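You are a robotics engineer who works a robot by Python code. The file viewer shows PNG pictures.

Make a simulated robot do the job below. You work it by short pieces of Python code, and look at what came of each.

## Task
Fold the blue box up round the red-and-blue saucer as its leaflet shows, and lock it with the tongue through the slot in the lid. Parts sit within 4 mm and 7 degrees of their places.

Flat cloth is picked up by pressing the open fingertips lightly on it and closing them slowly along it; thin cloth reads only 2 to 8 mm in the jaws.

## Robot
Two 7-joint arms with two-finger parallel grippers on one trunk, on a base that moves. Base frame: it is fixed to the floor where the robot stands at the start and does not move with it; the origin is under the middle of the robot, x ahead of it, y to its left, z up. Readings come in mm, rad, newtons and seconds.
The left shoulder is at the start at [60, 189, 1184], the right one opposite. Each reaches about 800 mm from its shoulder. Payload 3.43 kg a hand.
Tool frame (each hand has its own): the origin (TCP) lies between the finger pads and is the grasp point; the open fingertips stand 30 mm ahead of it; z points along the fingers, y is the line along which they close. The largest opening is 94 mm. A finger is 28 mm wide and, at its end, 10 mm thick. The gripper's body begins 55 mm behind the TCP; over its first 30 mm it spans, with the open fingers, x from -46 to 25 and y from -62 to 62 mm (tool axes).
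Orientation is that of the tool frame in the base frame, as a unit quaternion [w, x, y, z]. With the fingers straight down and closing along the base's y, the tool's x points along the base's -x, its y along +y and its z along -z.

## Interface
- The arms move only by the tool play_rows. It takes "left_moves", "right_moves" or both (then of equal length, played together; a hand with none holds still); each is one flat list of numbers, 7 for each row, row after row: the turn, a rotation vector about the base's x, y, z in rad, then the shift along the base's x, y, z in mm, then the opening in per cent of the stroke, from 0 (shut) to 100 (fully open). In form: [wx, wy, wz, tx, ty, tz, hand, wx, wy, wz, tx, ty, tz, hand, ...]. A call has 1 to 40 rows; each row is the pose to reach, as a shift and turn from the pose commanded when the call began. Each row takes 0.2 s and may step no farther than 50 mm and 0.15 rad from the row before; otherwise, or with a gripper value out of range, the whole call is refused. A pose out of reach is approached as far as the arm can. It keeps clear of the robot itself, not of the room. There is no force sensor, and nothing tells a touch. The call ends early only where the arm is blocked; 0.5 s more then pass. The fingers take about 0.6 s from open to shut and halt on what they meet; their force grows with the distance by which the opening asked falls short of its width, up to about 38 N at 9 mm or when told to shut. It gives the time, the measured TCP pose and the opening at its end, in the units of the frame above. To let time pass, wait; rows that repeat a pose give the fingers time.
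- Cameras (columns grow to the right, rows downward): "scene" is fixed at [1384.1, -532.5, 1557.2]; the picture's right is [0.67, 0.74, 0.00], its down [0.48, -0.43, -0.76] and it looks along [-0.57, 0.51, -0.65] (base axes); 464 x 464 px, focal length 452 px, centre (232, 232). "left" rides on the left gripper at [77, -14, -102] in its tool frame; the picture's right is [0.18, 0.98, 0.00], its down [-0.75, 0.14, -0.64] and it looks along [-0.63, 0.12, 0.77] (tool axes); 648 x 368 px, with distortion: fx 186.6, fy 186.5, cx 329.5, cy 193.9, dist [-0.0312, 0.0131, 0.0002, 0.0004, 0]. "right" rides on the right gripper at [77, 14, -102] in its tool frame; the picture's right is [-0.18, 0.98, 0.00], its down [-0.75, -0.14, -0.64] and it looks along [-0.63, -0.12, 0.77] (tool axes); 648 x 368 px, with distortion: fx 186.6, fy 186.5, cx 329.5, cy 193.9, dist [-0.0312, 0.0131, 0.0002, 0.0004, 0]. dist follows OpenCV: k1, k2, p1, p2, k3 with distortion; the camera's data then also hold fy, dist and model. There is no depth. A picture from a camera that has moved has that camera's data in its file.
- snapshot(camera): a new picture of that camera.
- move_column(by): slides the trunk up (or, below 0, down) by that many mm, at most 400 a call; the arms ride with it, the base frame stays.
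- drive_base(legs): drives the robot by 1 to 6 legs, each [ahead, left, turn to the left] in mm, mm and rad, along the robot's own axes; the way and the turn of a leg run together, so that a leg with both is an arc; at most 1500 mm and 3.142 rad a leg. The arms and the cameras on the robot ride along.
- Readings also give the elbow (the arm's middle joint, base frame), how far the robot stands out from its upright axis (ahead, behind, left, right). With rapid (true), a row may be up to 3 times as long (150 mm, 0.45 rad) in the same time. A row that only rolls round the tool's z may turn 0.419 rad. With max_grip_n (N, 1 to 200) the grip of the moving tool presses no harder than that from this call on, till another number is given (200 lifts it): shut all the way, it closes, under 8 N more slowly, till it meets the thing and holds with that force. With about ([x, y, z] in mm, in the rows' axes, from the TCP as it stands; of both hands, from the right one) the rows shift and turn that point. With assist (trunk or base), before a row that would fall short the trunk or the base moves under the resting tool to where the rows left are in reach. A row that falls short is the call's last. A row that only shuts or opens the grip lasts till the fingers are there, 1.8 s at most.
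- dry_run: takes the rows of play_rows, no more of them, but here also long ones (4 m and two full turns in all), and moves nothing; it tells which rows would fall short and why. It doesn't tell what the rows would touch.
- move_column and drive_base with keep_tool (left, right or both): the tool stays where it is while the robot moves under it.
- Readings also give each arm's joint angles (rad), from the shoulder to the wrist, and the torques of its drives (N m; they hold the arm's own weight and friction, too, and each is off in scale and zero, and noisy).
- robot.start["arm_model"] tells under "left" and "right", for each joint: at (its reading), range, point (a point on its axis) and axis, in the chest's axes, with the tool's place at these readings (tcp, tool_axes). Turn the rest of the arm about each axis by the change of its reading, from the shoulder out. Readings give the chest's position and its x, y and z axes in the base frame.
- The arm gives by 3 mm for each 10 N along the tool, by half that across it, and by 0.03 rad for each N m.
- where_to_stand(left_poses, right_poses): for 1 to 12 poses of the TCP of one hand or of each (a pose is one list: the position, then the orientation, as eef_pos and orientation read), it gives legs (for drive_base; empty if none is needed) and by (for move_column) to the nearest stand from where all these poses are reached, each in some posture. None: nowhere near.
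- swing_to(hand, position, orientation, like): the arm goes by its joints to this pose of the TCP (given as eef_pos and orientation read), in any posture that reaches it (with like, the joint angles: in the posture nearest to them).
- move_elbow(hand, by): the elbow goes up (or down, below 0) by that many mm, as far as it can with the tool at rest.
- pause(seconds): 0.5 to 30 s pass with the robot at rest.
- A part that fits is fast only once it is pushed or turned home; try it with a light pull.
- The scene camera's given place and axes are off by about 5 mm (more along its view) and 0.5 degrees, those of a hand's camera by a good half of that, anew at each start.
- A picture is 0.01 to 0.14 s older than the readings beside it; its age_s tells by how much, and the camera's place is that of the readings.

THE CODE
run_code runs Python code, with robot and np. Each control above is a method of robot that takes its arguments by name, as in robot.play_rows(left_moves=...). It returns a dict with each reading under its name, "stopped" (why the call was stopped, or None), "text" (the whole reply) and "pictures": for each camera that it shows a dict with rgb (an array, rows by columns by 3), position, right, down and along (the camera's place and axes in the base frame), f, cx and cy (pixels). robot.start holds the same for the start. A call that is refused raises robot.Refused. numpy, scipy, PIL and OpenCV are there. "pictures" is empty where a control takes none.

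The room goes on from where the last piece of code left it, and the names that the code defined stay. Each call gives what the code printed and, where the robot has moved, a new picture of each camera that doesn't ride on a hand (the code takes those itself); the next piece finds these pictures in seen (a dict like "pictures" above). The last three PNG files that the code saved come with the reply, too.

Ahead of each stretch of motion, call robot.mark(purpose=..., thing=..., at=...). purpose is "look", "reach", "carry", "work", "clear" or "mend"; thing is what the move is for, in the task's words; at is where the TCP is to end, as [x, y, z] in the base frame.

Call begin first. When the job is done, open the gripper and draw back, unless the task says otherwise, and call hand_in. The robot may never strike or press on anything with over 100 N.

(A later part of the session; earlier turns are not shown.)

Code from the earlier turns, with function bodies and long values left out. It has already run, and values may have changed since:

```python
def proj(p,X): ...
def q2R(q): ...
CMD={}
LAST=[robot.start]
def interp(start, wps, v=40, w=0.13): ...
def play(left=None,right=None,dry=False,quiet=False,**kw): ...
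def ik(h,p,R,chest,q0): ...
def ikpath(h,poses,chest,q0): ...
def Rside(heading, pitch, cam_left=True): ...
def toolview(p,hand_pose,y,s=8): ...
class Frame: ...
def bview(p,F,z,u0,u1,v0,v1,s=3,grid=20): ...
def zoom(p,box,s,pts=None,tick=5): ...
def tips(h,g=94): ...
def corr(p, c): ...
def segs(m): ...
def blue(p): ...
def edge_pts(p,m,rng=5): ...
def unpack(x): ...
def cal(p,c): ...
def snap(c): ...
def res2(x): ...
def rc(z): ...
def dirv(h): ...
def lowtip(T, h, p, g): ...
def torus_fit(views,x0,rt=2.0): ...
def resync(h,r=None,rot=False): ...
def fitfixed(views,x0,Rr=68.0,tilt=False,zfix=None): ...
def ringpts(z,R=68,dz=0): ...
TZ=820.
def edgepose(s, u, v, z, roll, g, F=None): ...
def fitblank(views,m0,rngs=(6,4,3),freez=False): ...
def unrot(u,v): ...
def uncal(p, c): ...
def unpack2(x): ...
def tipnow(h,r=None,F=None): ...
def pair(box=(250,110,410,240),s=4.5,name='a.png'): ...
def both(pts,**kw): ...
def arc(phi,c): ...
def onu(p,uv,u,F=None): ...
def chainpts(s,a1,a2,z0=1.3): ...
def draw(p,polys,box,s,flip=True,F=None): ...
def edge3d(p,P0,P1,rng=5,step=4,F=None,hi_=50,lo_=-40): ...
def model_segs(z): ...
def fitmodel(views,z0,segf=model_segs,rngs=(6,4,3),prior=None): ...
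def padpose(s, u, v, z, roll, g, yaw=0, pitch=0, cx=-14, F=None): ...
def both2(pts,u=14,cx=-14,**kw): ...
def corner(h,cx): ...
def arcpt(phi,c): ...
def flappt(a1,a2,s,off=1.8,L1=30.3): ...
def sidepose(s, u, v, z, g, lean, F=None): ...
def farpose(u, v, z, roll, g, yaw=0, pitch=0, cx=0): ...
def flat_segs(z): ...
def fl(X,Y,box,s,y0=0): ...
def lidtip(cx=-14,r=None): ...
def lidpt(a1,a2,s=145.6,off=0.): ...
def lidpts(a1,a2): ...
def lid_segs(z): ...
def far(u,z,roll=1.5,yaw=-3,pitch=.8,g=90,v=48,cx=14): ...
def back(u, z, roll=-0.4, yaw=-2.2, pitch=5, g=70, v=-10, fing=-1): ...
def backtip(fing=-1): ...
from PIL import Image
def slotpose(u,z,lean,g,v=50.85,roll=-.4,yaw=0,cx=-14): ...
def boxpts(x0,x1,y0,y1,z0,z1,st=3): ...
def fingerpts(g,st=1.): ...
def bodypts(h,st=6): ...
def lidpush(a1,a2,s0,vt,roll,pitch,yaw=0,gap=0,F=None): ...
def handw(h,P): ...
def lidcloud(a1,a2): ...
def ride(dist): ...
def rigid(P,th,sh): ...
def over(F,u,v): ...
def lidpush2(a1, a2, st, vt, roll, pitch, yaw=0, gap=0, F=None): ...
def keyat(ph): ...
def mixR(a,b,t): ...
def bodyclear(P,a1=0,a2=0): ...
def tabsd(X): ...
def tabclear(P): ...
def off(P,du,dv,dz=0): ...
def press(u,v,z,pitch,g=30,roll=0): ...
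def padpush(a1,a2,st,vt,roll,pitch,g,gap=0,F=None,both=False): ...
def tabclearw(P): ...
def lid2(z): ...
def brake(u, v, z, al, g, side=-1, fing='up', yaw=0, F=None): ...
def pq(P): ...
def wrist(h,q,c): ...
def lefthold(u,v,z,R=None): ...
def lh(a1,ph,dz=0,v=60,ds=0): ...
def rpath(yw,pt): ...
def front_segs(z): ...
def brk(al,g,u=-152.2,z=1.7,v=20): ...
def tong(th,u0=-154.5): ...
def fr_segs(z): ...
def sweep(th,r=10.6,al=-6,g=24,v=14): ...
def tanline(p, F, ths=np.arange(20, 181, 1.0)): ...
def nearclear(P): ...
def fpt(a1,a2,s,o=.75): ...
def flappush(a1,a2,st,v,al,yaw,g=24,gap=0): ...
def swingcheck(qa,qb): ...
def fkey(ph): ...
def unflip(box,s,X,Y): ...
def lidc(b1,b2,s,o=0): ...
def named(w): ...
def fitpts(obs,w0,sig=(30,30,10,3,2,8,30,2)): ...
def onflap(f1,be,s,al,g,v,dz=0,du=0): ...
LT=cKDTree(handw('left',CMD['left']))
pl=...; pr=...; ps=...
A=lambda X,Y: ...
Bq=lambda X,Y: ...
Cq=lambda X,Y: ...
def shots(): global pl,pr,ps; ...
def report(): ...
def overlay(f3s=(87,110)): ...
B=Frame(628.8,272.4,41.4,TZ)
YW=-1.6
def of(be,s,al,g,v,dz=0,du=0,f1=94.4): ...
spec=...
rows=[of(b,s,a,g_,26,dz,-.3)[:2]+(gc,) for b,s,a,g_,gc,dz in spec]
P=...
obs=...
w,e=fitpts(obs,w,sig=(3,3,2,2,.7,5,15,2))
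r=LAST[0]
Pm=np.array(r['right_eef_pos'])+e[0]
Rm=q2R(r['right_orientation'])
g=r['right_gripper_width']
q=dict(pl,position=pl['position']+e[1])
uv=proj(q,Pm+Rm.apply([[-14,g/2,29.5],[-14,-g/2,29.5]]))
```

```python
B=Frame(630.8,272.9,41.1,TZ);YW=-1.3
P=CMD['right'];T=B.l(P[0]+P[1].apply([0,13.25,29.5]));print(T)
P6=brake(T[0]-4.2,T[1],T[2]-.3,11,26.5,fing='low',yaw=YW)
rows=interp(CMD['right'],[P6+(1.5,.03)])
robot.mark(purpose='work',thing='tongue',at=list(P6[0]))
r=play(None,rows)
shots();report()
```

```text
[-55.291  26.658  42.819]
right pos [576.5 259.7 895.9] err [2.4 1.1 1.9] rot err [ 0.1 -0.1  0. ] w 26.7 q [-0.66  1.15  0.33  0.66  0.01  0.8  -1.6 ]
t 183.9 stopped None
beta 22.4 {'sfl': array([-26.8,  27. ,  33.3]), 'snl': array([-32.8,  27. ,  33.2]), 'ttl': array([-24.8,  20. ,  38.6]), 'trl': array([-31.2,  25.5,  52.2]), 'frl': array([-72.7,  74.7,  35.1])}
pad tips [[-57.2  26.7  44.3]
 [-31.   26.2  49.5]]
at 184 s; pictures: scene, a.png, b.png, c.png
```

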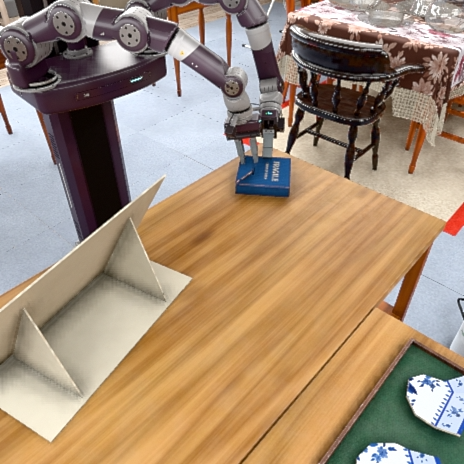

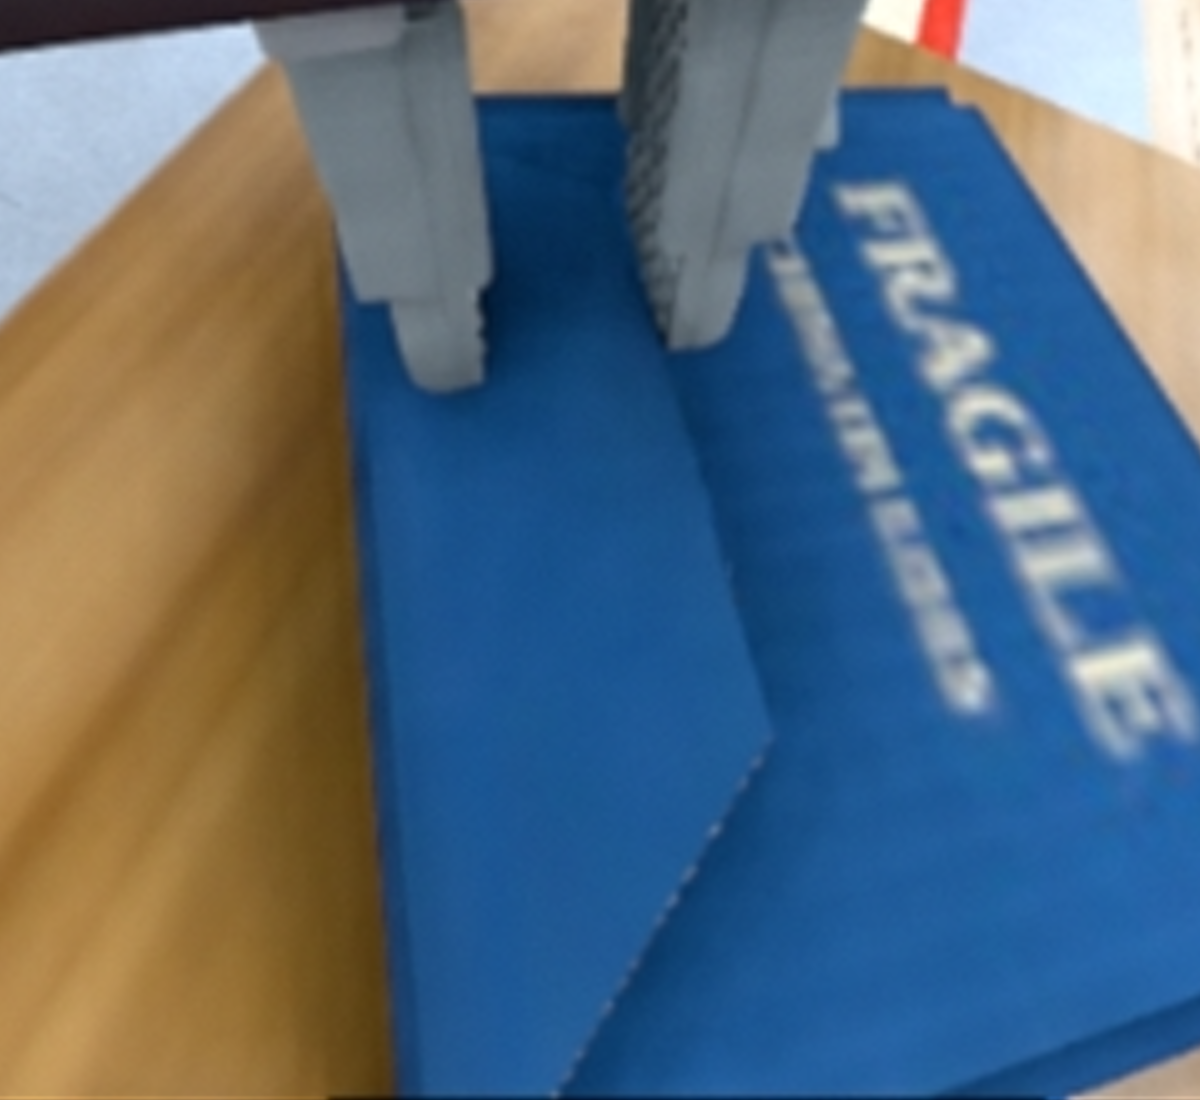

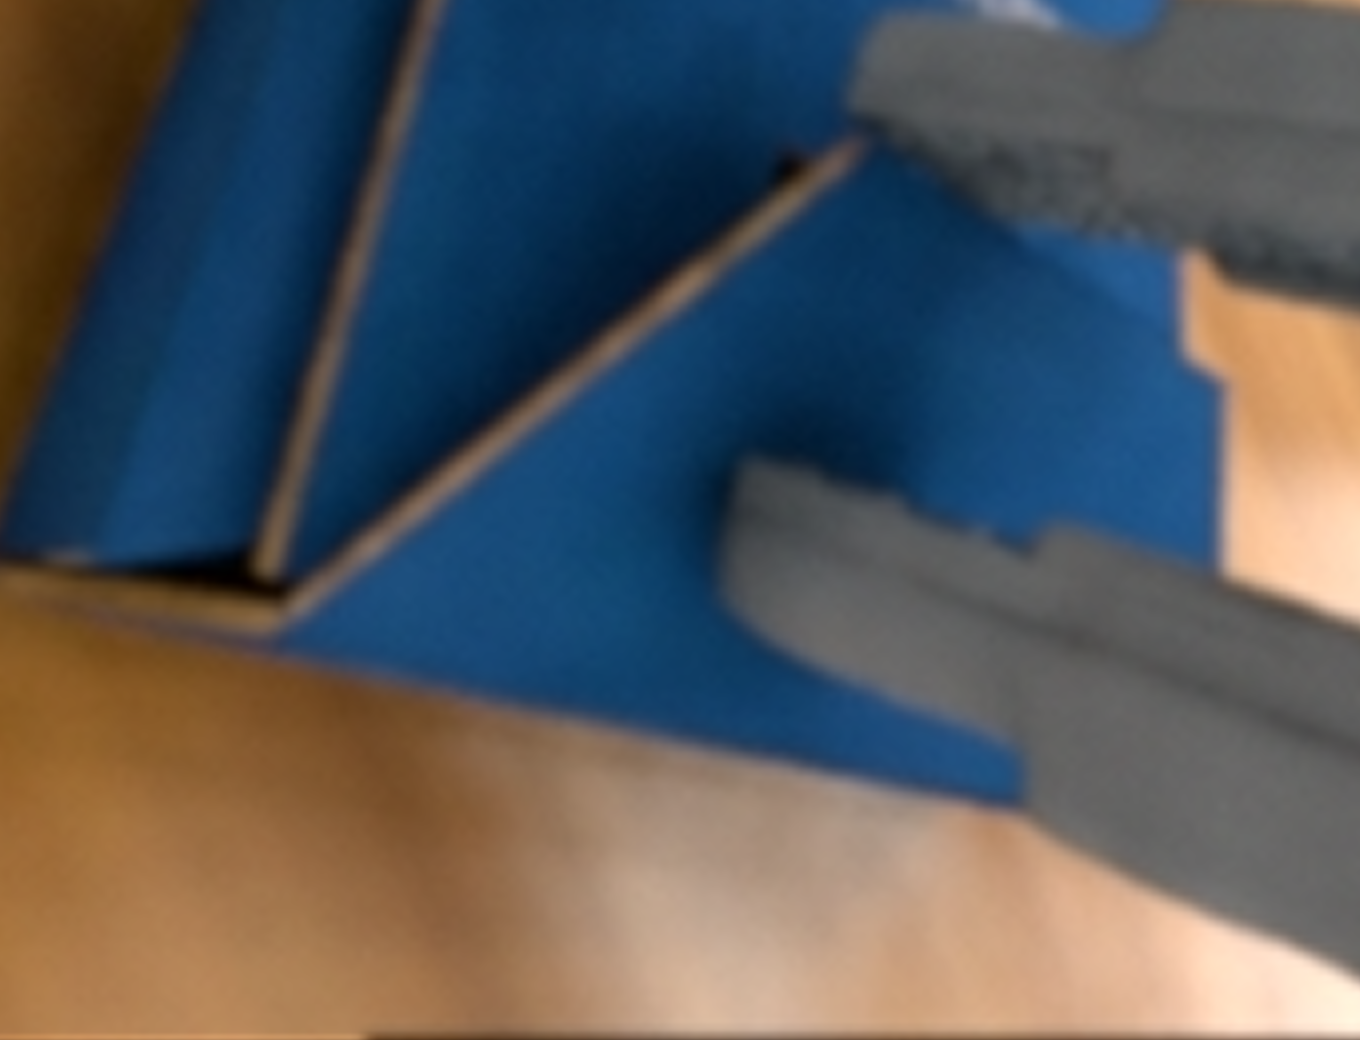

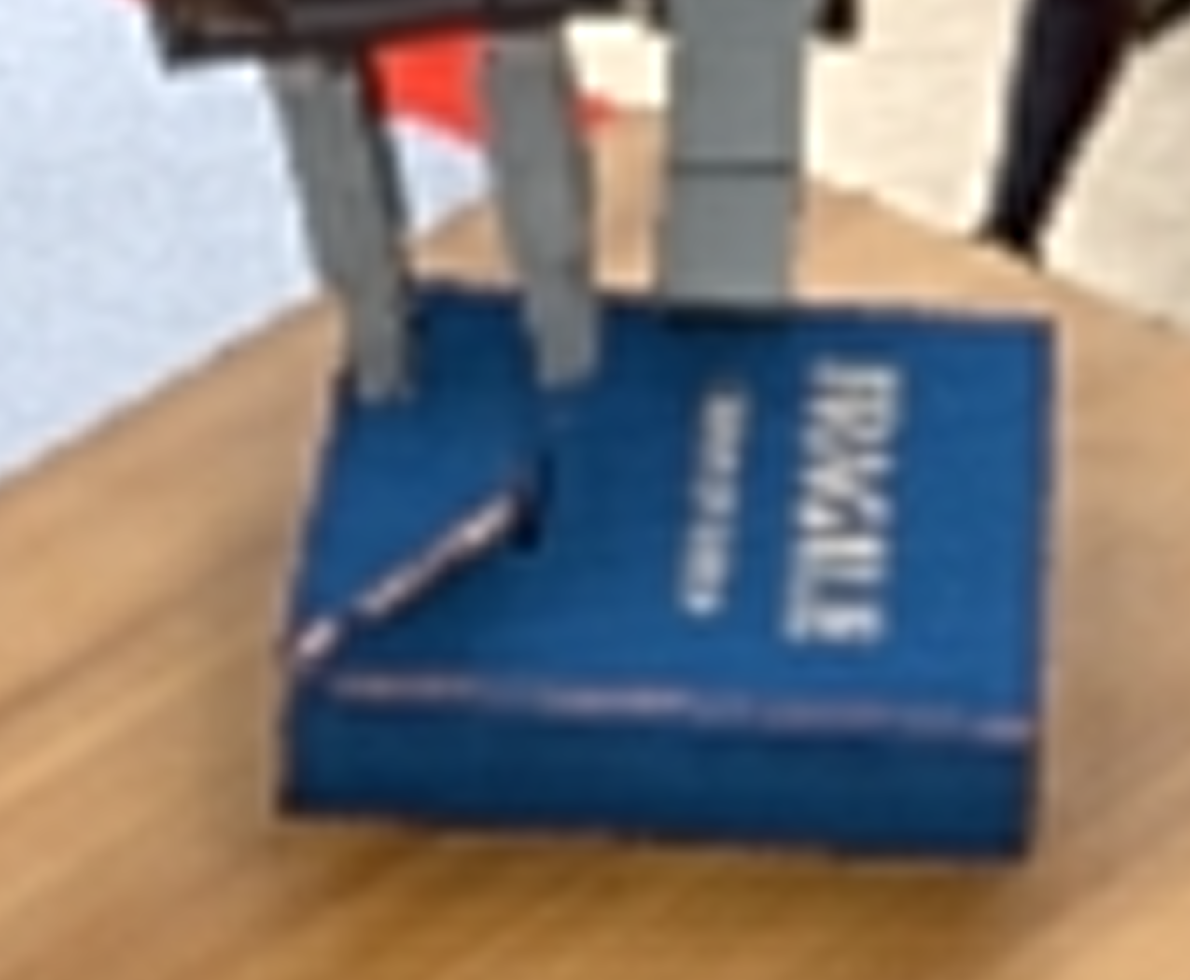

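```python
obs=[(pr,{'fcr':A(773,738)}),(pl,{'fcl':Bq(864,143),'frl':Bq(280,622),'lnl':Bq(264,574),'fcr':Bq(1222,382),'sfl':Bq(782,138)}),(ps,{'fcr':Cq(513,503),'bfr':Cq(280,812),'bbr':Cq(1030,858),'lfl':Cq(1055,320)})]
w,e=fitpts(obs,w,sig=(1,1,.5,1,.5,5,15,2));report()
overlay((87,100))
# average several scene pictures for a cleaner look at the tongue
acc=np.mean([snap('scene')['rgb'].astype(float) for _ in range(6)],0)
im=acc[160:182,242:266];im=np.clip((im-im.min())*2.0,0,255).astype(np.uint8)
import cv2
Image.fromarray(cv2.resize(im,None,fx=40,fy=40,interpolation=cv2.INTER_CUBIC)).save('a.png')
F=Frame(*w[:3],TZ);q=dict(ps,position=ps['position']+e[2])
for f3 in (87,95,103):
    ww=w.copy();ww[7]=f3;D=named(ww);print(f3,np.round(D['ttr'],1),((proj(q,F.w(np.array([D[k] for k in ('trr','ttr','ttl','sfr','snr','sfl')])))-[242,160])*40).round().tolist())
```

```text
[630.8 272.7  41.   92.   88.2  91.5  65.5  87. ] [-0.9  0.5 -0.   0.4  0.3  0.5  0.3 -0.6 -0.8]
[ 0.1  0.2 -0.2  0.3  0.  -0.2 -0.2 -0.1 -0.1  0.3  0.5  0.1 -0.3  0.3
 -0.6  0.   0.4  0.6  0.3  0. ]
beta 23.0 {'sfl': array([-26.7,  27. ,  33.4]), 'snl': array([-32.7,  27. ,  33.4]), 'ttl': array([-26.1,  20. ,  39.2]), 'trl': array([-32.7,  25.5,  52.7]), 'frl': array([-74.1,  74.7,  35.2])}
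pad tips [[-57.2  26.9  44.3]
 [-31.1  26.4  49.5]]
87 [-26.1 -20.   39.2] [[395.0, 332.0], [490.0, 460.0], [535.0, 160.0], [471.0, 582.0], [386.0, 577.0], [532.0, 177.0]]
95 [-28.1 -20.   38.4] [[395.0, 332.0], [462.0, 468.0], [507.0, 168.0], [471.0, 582.0], [386.0, 577.0], [532.0, 177.0]]
103 [-30.1 -20.   37.9] [[395.0, 332.0], [433.0, 472.0], [479.0, 172.0], [471.0, 582.0], [386.0, 577.0], [532.0, 177.0]]
at 184 s; pictures: b.png, c.png, a.png
```

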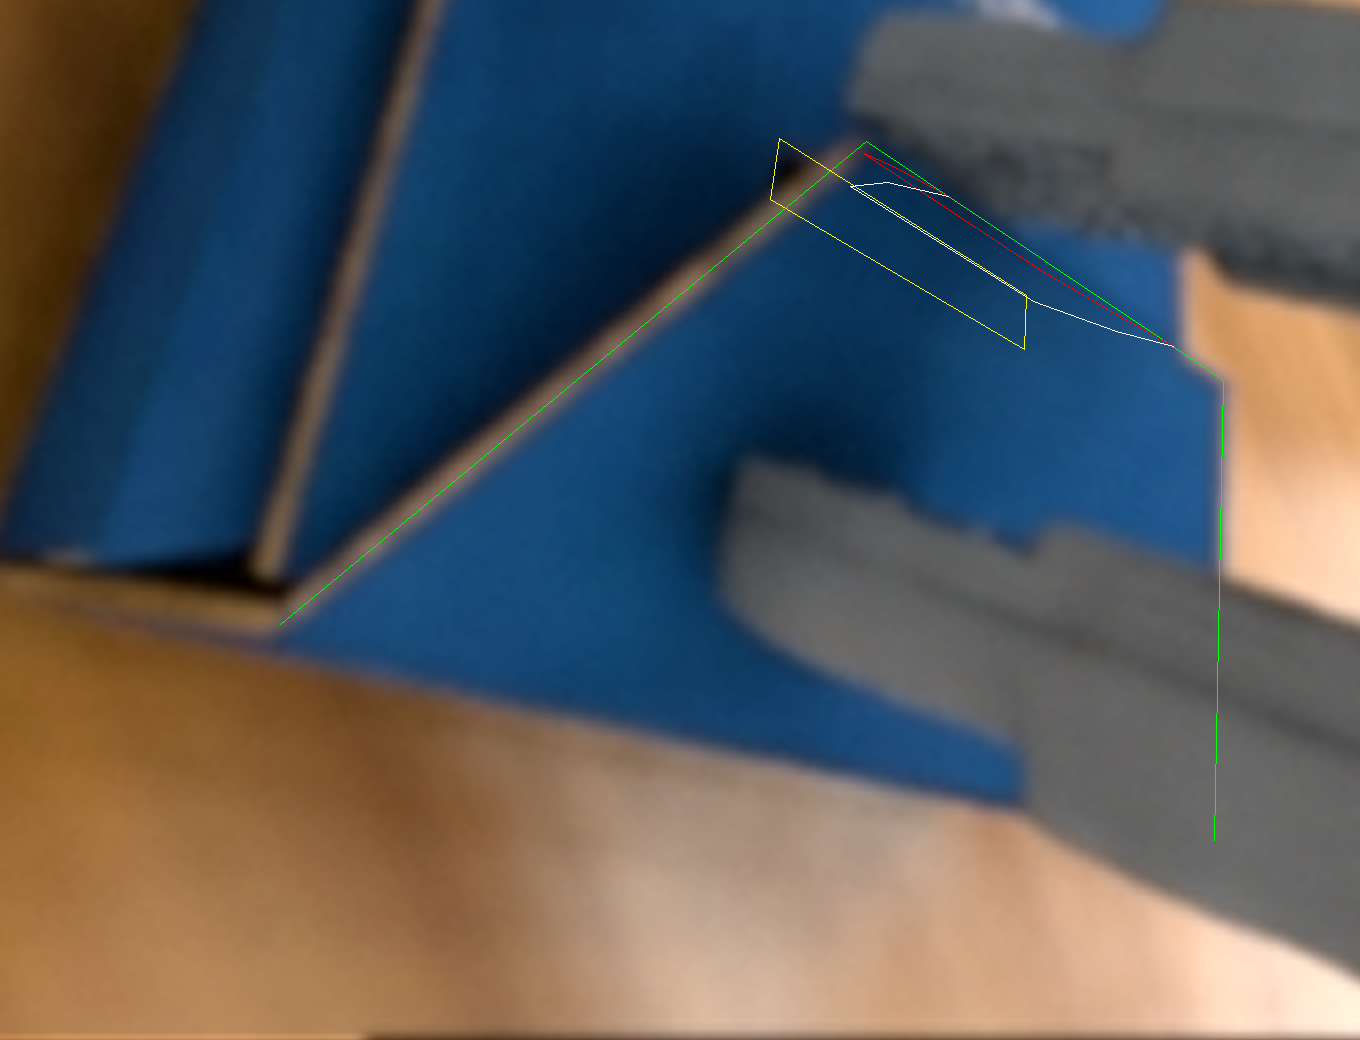

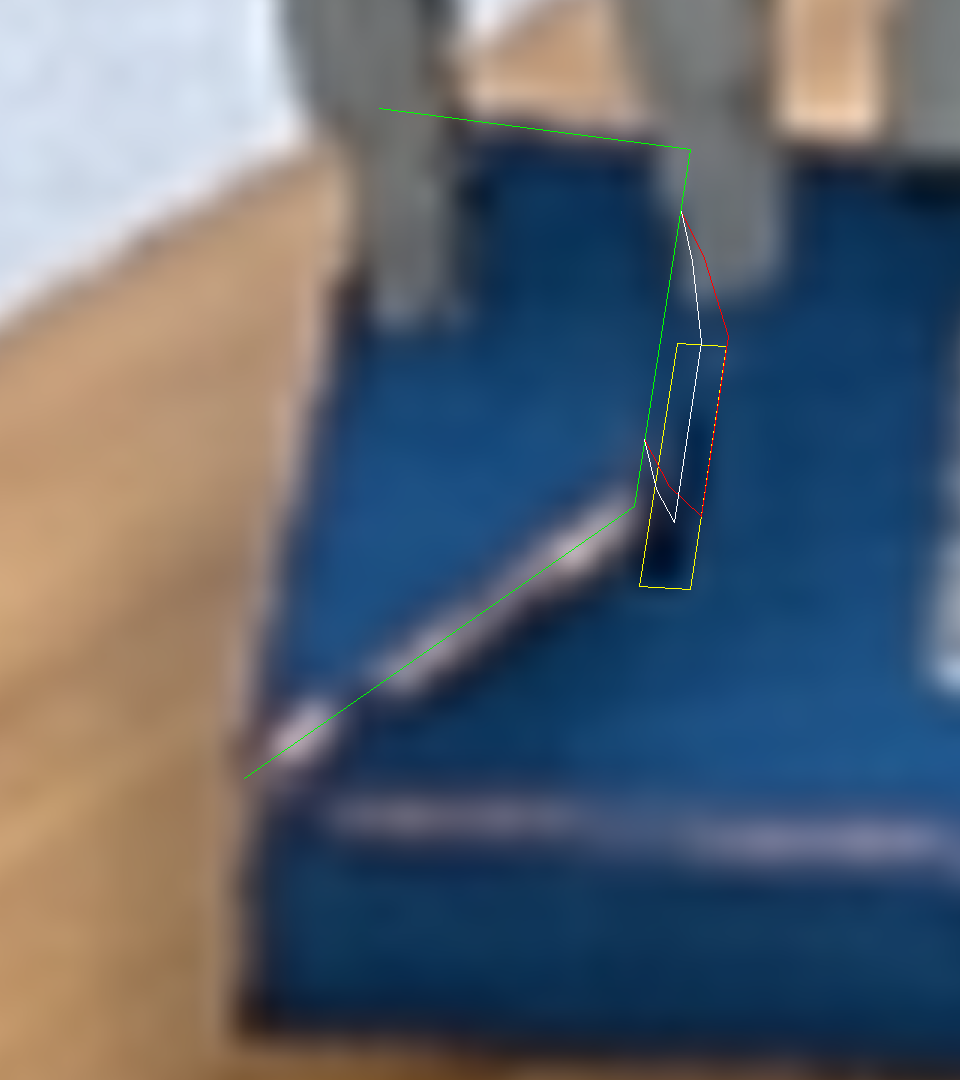

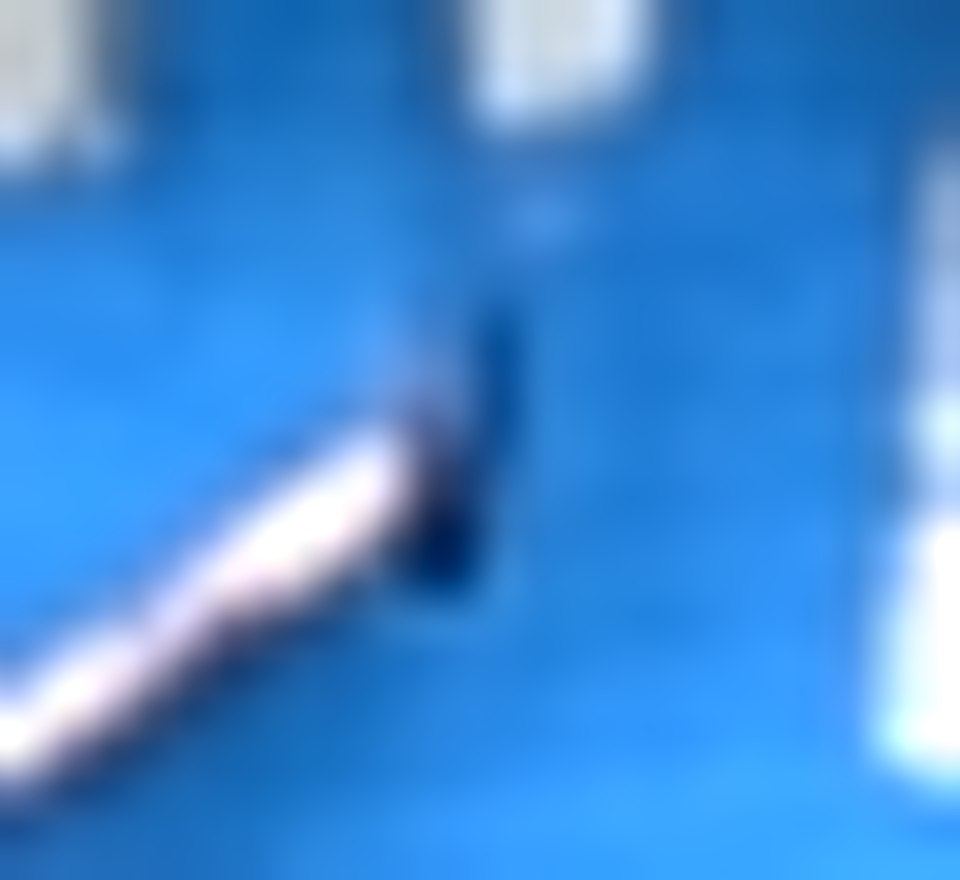

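```python
P=CMD['right'];T=B.l(P[0]+P[1].apply([0,13.25,29.5]));print(T)
Pa=brake(T[0]-1.4,T[1],T[2]-.4,10,26.5,fing='low',yaw=YW)
Pb=brake(T[0]-1.1,T[1],T[2]-2.0,5.5,26.5,fing='low',yaw=YW)
Pc=brake(T[0]-0.9,T[1],T[2]-3.8,5,26.5,fing='low',yaw=YW)
rows=interp(CMD['right'],[Pa+(2,.03),Pb+(2,.03),Pc+(1.2,.03)])
r=play(None,rows,dry=True)
if 'every row' in r['text']:
    robot.mark(purpose='work',thing='tongue',at=list(Pc[0]))
    r=play(None,rows)
    shots();report()
```

```text
[-59.491  26.658  42.519]
right hand would fall short: row 6 (row 6: joint 6 at its end (1 is at the shoulder); short by 3.0 mm and 0.017 rad; no clear posture reaches the last pose from here; it does with the base 100.0 mm ahead and 0.0 to the left; it does with the tool turned by [0.175, -0.209, 0.0] rad about the base axes; with assist the robot looks for a place from which the rows are in reach)
at 184 s; pictures: scene
```

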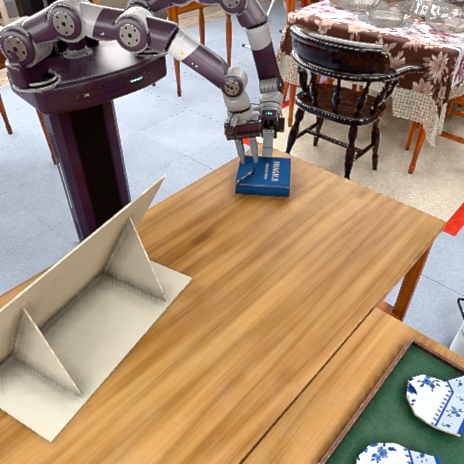

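```python
Pa=brake(T[0]-1.4,T[1],T[2]-.4,10.3,26.5,fing='low',yaw=YW)
Pb=brake(T[0]-1.1,T[1],T[2]-2.0,7,26.5,fing='low',yaw=YW)
Pc=brake(T[0]-0.9,T[1],T[2]-3.9,6.7,26.5,fing='low',yaw=YW)
rows=interp(CMD['right'],[Pa+(2,.03),Pb+(2,.03),Pc+(1.2,.03)])
r=play(None,rows,dry=True)
if 'every row' in r['text']:
    robot.mark(purpose='work',thing='tongue',at=list(Pc[0]))
    r=play(None,rows)
    shots();report()
```

```text
every row is in reach
right pos [578.6 261.2 893.9] err [3.4 1.7 4.4] rot err [ 0.1 -0.3  0. ] w 26.5 q [-0.66  1.31  0.16  0.6   0.    0.96 -1.59]
t 185.2 stopped None
beta 23.0 {'sfl': array([-26.7,  27. ,  33.4]), 'snl': array([-32.7,  27. ,  33.4]), 'ttl': array([-26.1,  20. ,  39.2]), 'trl': array([-32.7,  25.5,  52.7]), 'frl': array([-74.1,  74.7,  35.2])}
pad tips [[-56.8  26.6  43. ]
 [-30.5  26.1  46.2]]
at 185 s; pictures: scene, a.png, b.png, c.png
```

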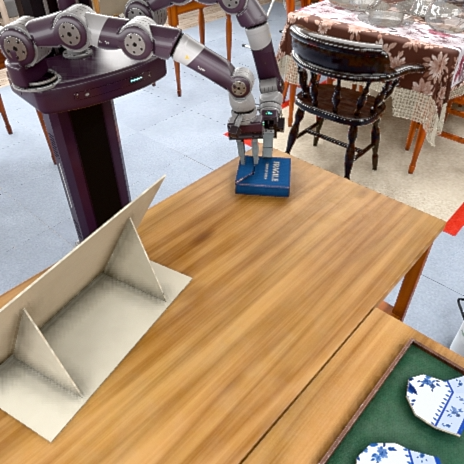

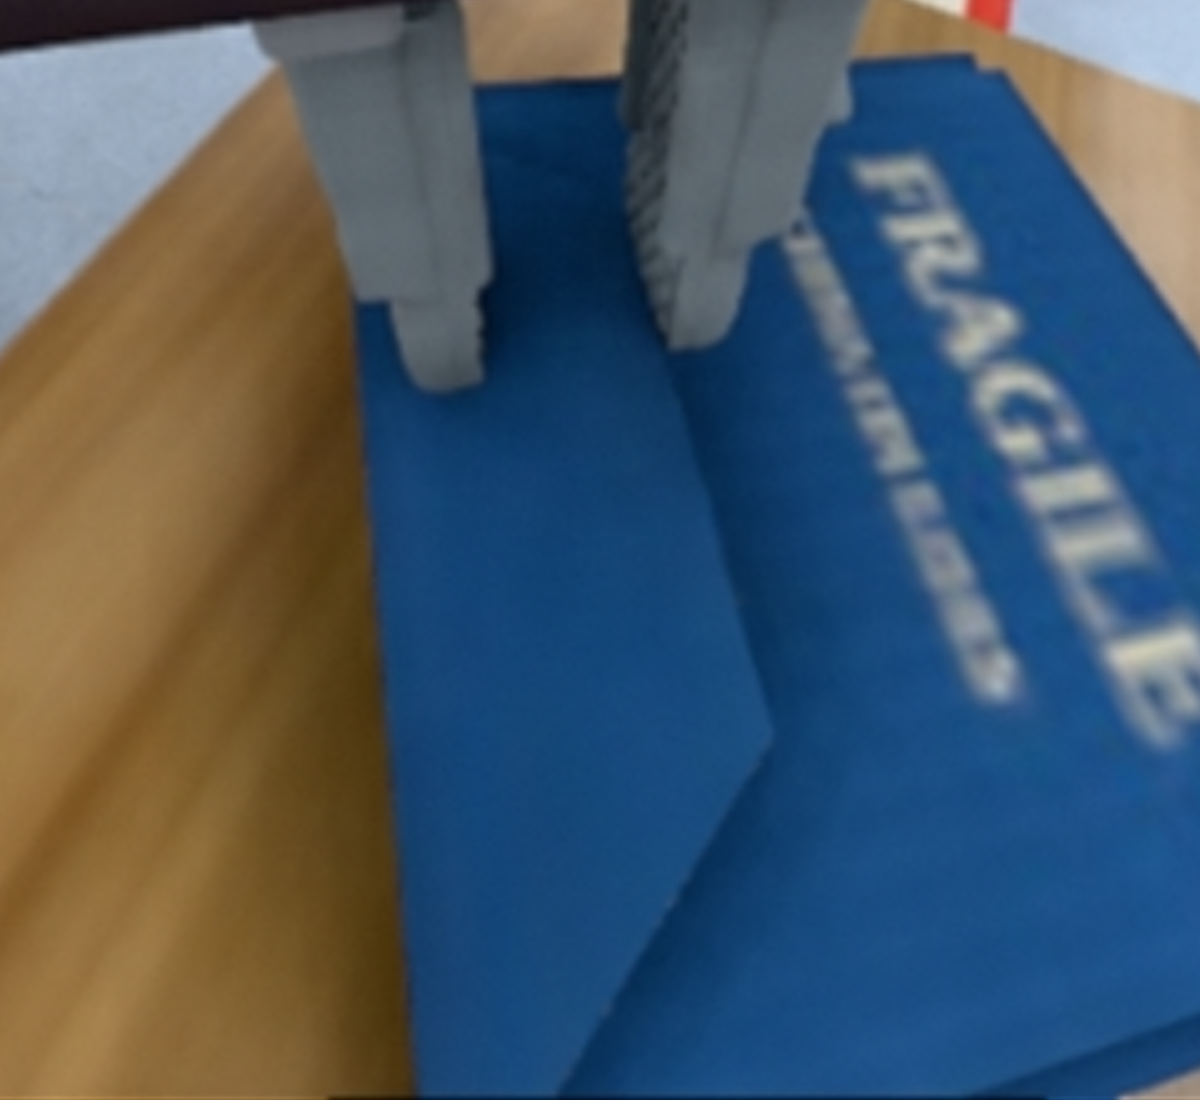

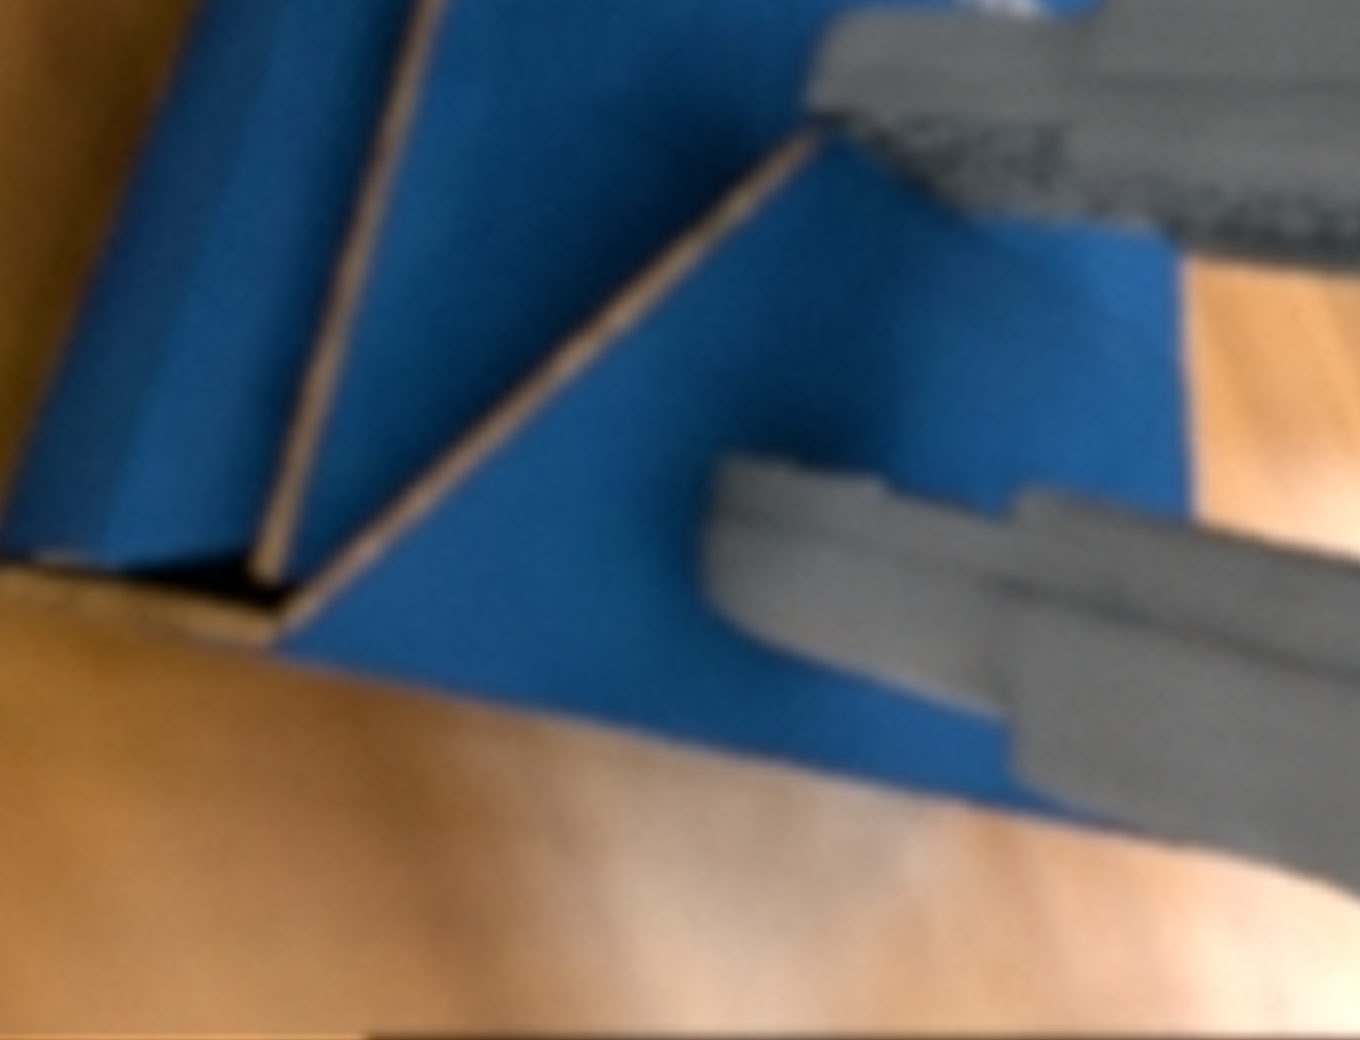

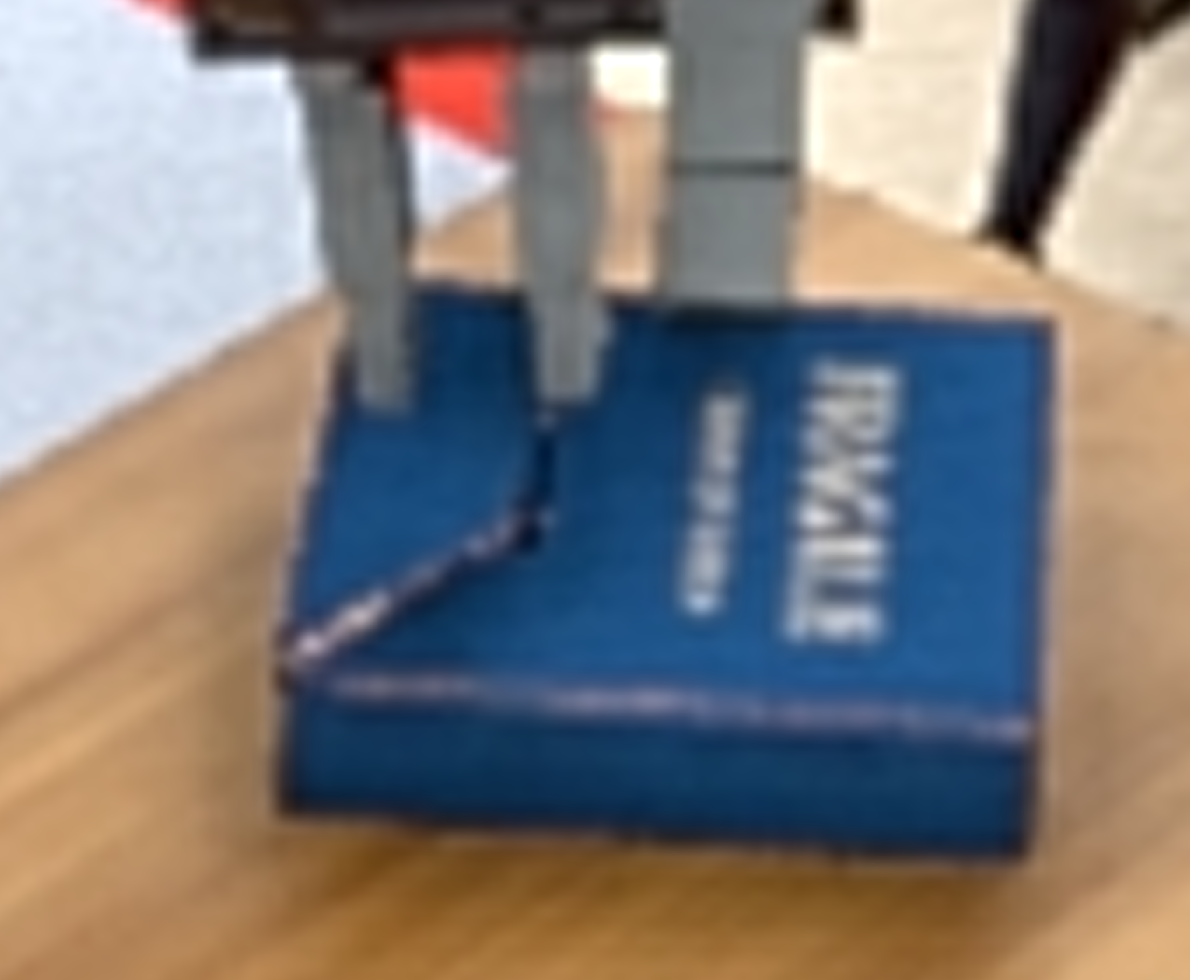

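```python
obs=[(pr,{'fcr':A(773,738)}),(pl,{'fcl':Bq(820,128),'frl':Bq(276,632),'lnl':Bq(264,577)}),(ps,{'fcr':Cq(520,520),'bfr':Cq(280,812),'bbr':Cq(1030,858),'lfl':Cq(1055,320)})]
w,e=fitpts(obs,w,sig=(.5,.5,.3,1,.3,5,15,2));report()
overlay((87,100))
def scenezoom():
    acc=np.mean([snap('scene')['rgb'].astype(float) for _ in range(6)],0)
    im=acc[160:182,242:266];im=np.clip((im-im.min())*2.0,0,255).astype(np.uint8)
    Image.fromarray(cv2.resize(im,None,fx=40,fy=40,interpolation=cv2.INTER_CUBIC)).save('a.png')
    F=Frame(*w[:3],TZ);q=dict(ps,position=ps['position']+e[2])
    for f3 in (87,95,103):
        ww=w.copy();ww[7]=f3;D=named(ww);print(f3,np.round(D['ttr'],1),((proj(q,F.w(np.array([D[k] for k in ('trr','ttr','ttl','sfr','snr','sfl')])))-[242,160])*40).round().tolist())
scenezoom();print(LAST[0]['right_joint torques'])
```

```text
[630.7 272.6  41.   92.1  88.2  90.8  72.7  87. ] [ 0.1  1.7  0.3  0.3 -0.1  0.4  0.2 -0.7 -0.9]
[-0.2  0.3 -0.1 -0.  -0.1 -0.1  0.   0.1 -0.4  0.6 -0.6 -0.   0.5  0.5
  0.2 -0.1]
beta 16.5 {'sfl': array([-26.8,  27. ,  33.4]), 'snl': array([-32.8,  27. ,  33.3]), 'ttl': array([-26.4,  20. ,  33.7]), 'trl': array([-31.4,  25.5,  47.9]), 'frl': array([-74.5,  74.7,  35.2])}
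pad tips [[-55.1  26.9  43.3]
 [-28.8  26.3  46.6]]
87 [-26.4 -20.   33.7] [[411.0, 390.0], [483.0, 524.0], [528.0, 223.0], [470.0, 581.0], [385.0, 576.0], [530.0, 176.0]]
95 [-28.5 -20.   33.1] [[411.0, 390.0], [454.0, 529.0], [499.0, 228.0], [470.0, 581.0], [385.0, 576.0], [530.0, 176.0]]
103 [-30.5 -20.   32.8] [[411.0, 390.0], [425.0, 530.0], [471.0, 230.0], [470.0, 581.0], [385.0, 576.0], [530.0, 176.0]]
[-0.43, -14.59, -8.1, -2.52, 0.33, 0.35, 0.07]
at 185 s; pictures: b.png, c.png, a.png
```

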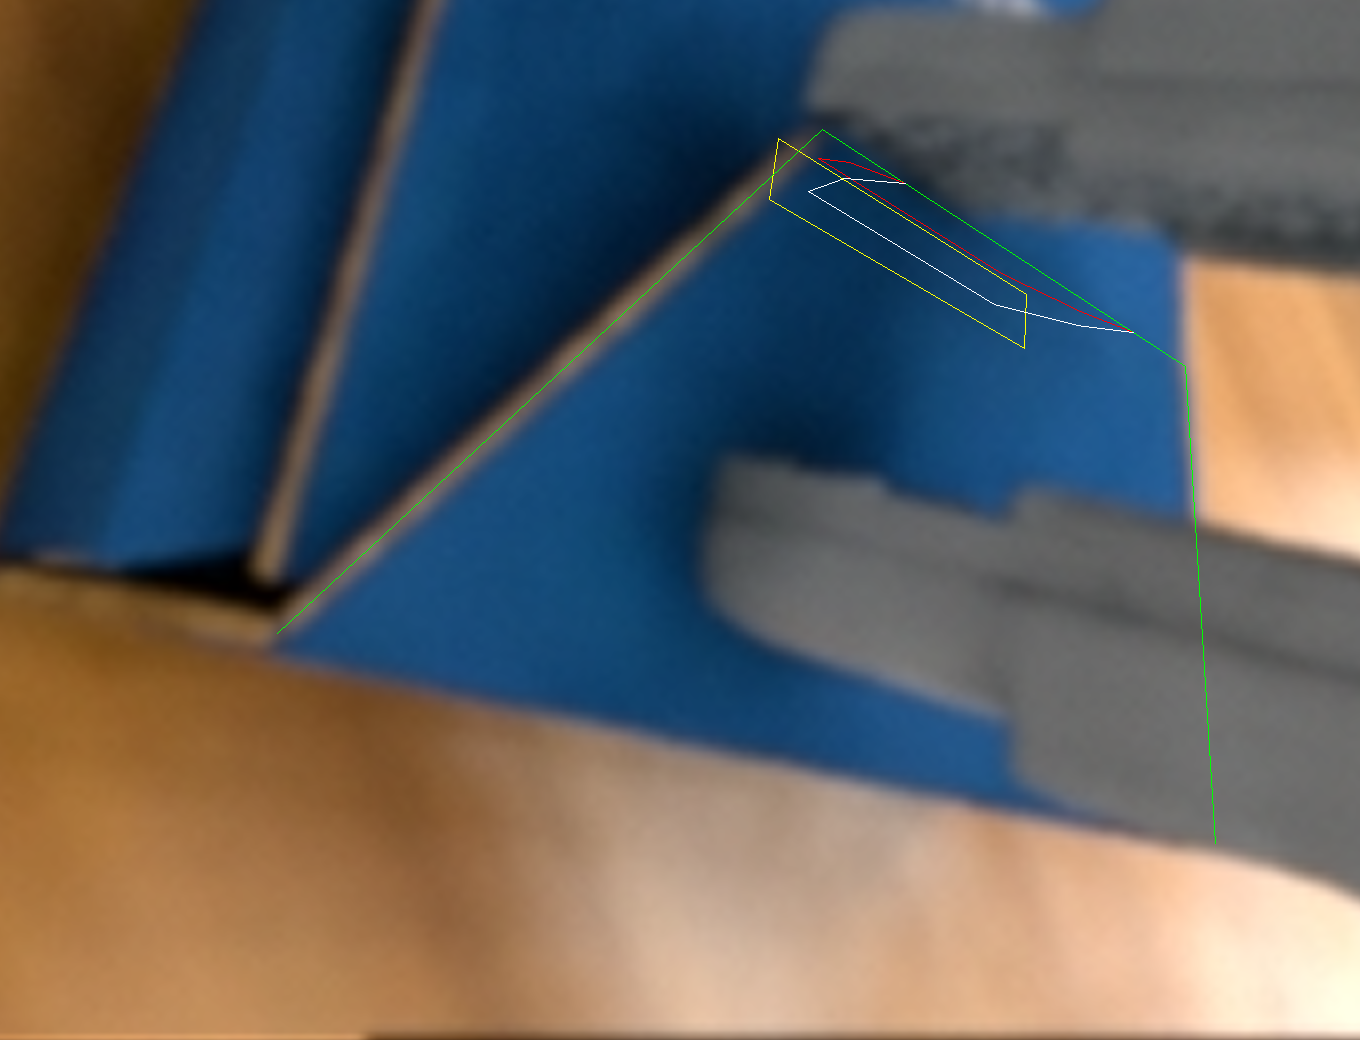

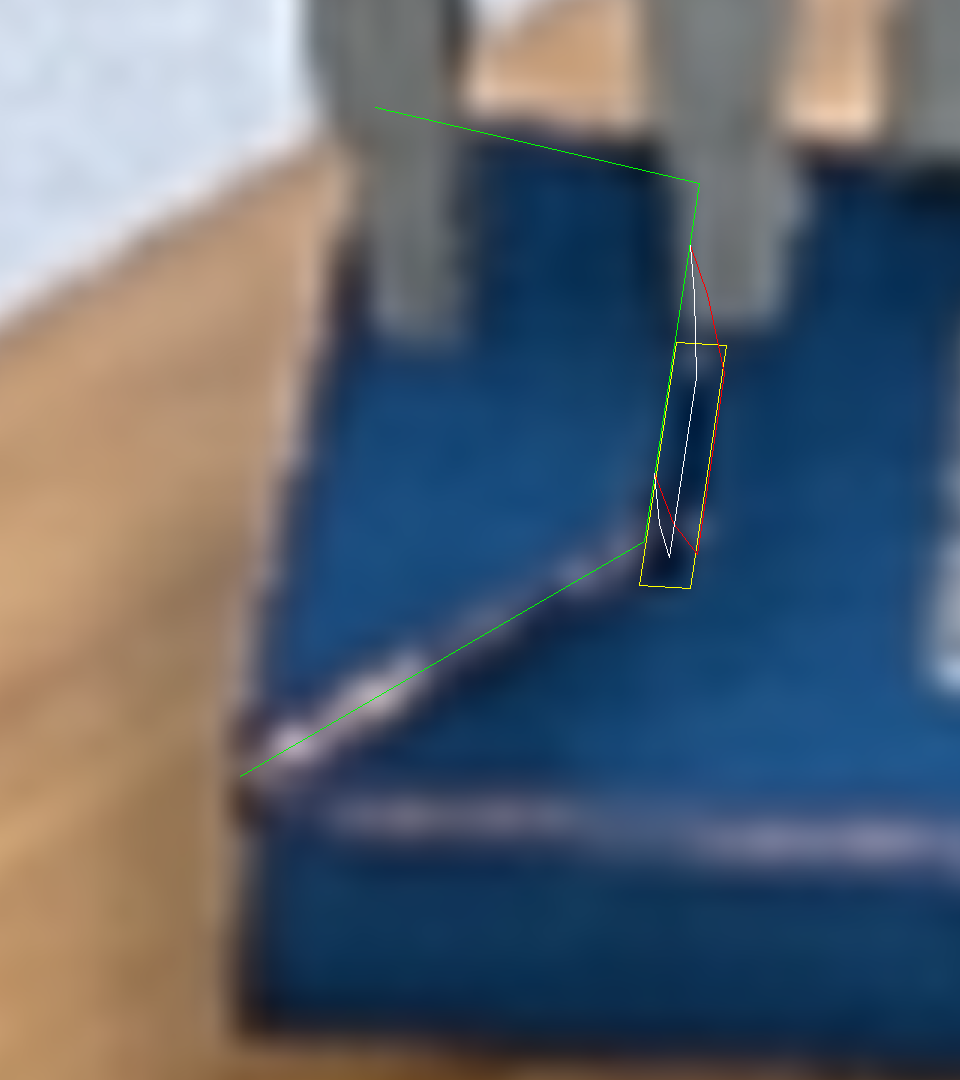

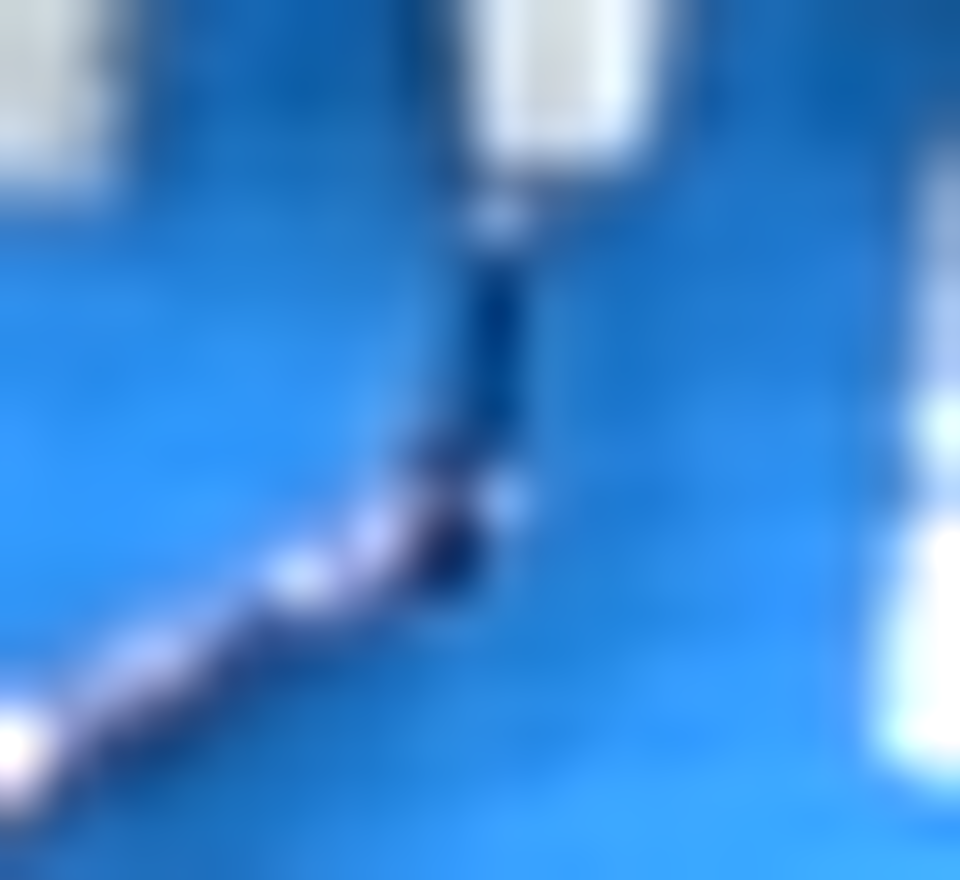

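```python
Pa=brake(-60.8,T[1],41.2,7.5,26.5,fing='low',yaw=YW)
Pb=brake(-63.2,T[1],41.7,8,26.5,fing='low',yaw=YW)
rows=interp(CMD['right'],[Pa+(1.5,.03),Pb+(1.3,.03)])
robot.mark(purpose='mend',thing='tongue',at=list(Pb[0]))
r=play(None,rows)
shots();report()
```

```text
right pos [575.2 257.  892.8] err [ 2.6 -0.2  0. ] rot err [ 0.1 -0.2  0.1] w 26.8 q [-0.66  1.23  0.22  0.66  0.    0.88 -1.6 ]
t 186.5 stopped None
beta 16.5 {'sfl': array([-26.8,  27. ,  33.4]), 'snl': array([-32.8,  27. ,  33.3]), 'ttl': array([-26.4,  20. ,  33.7]), 'trl': array([-31.4,  25.5,  47.9]), 'frl': array([-74.5,  74.7,  35.2])}
pad tips [[-59.9  25.9  42. ]
 [-33.4  25.4  45.9]]
at 187 s; pictures: scene, a.png, b.png, c.png
```

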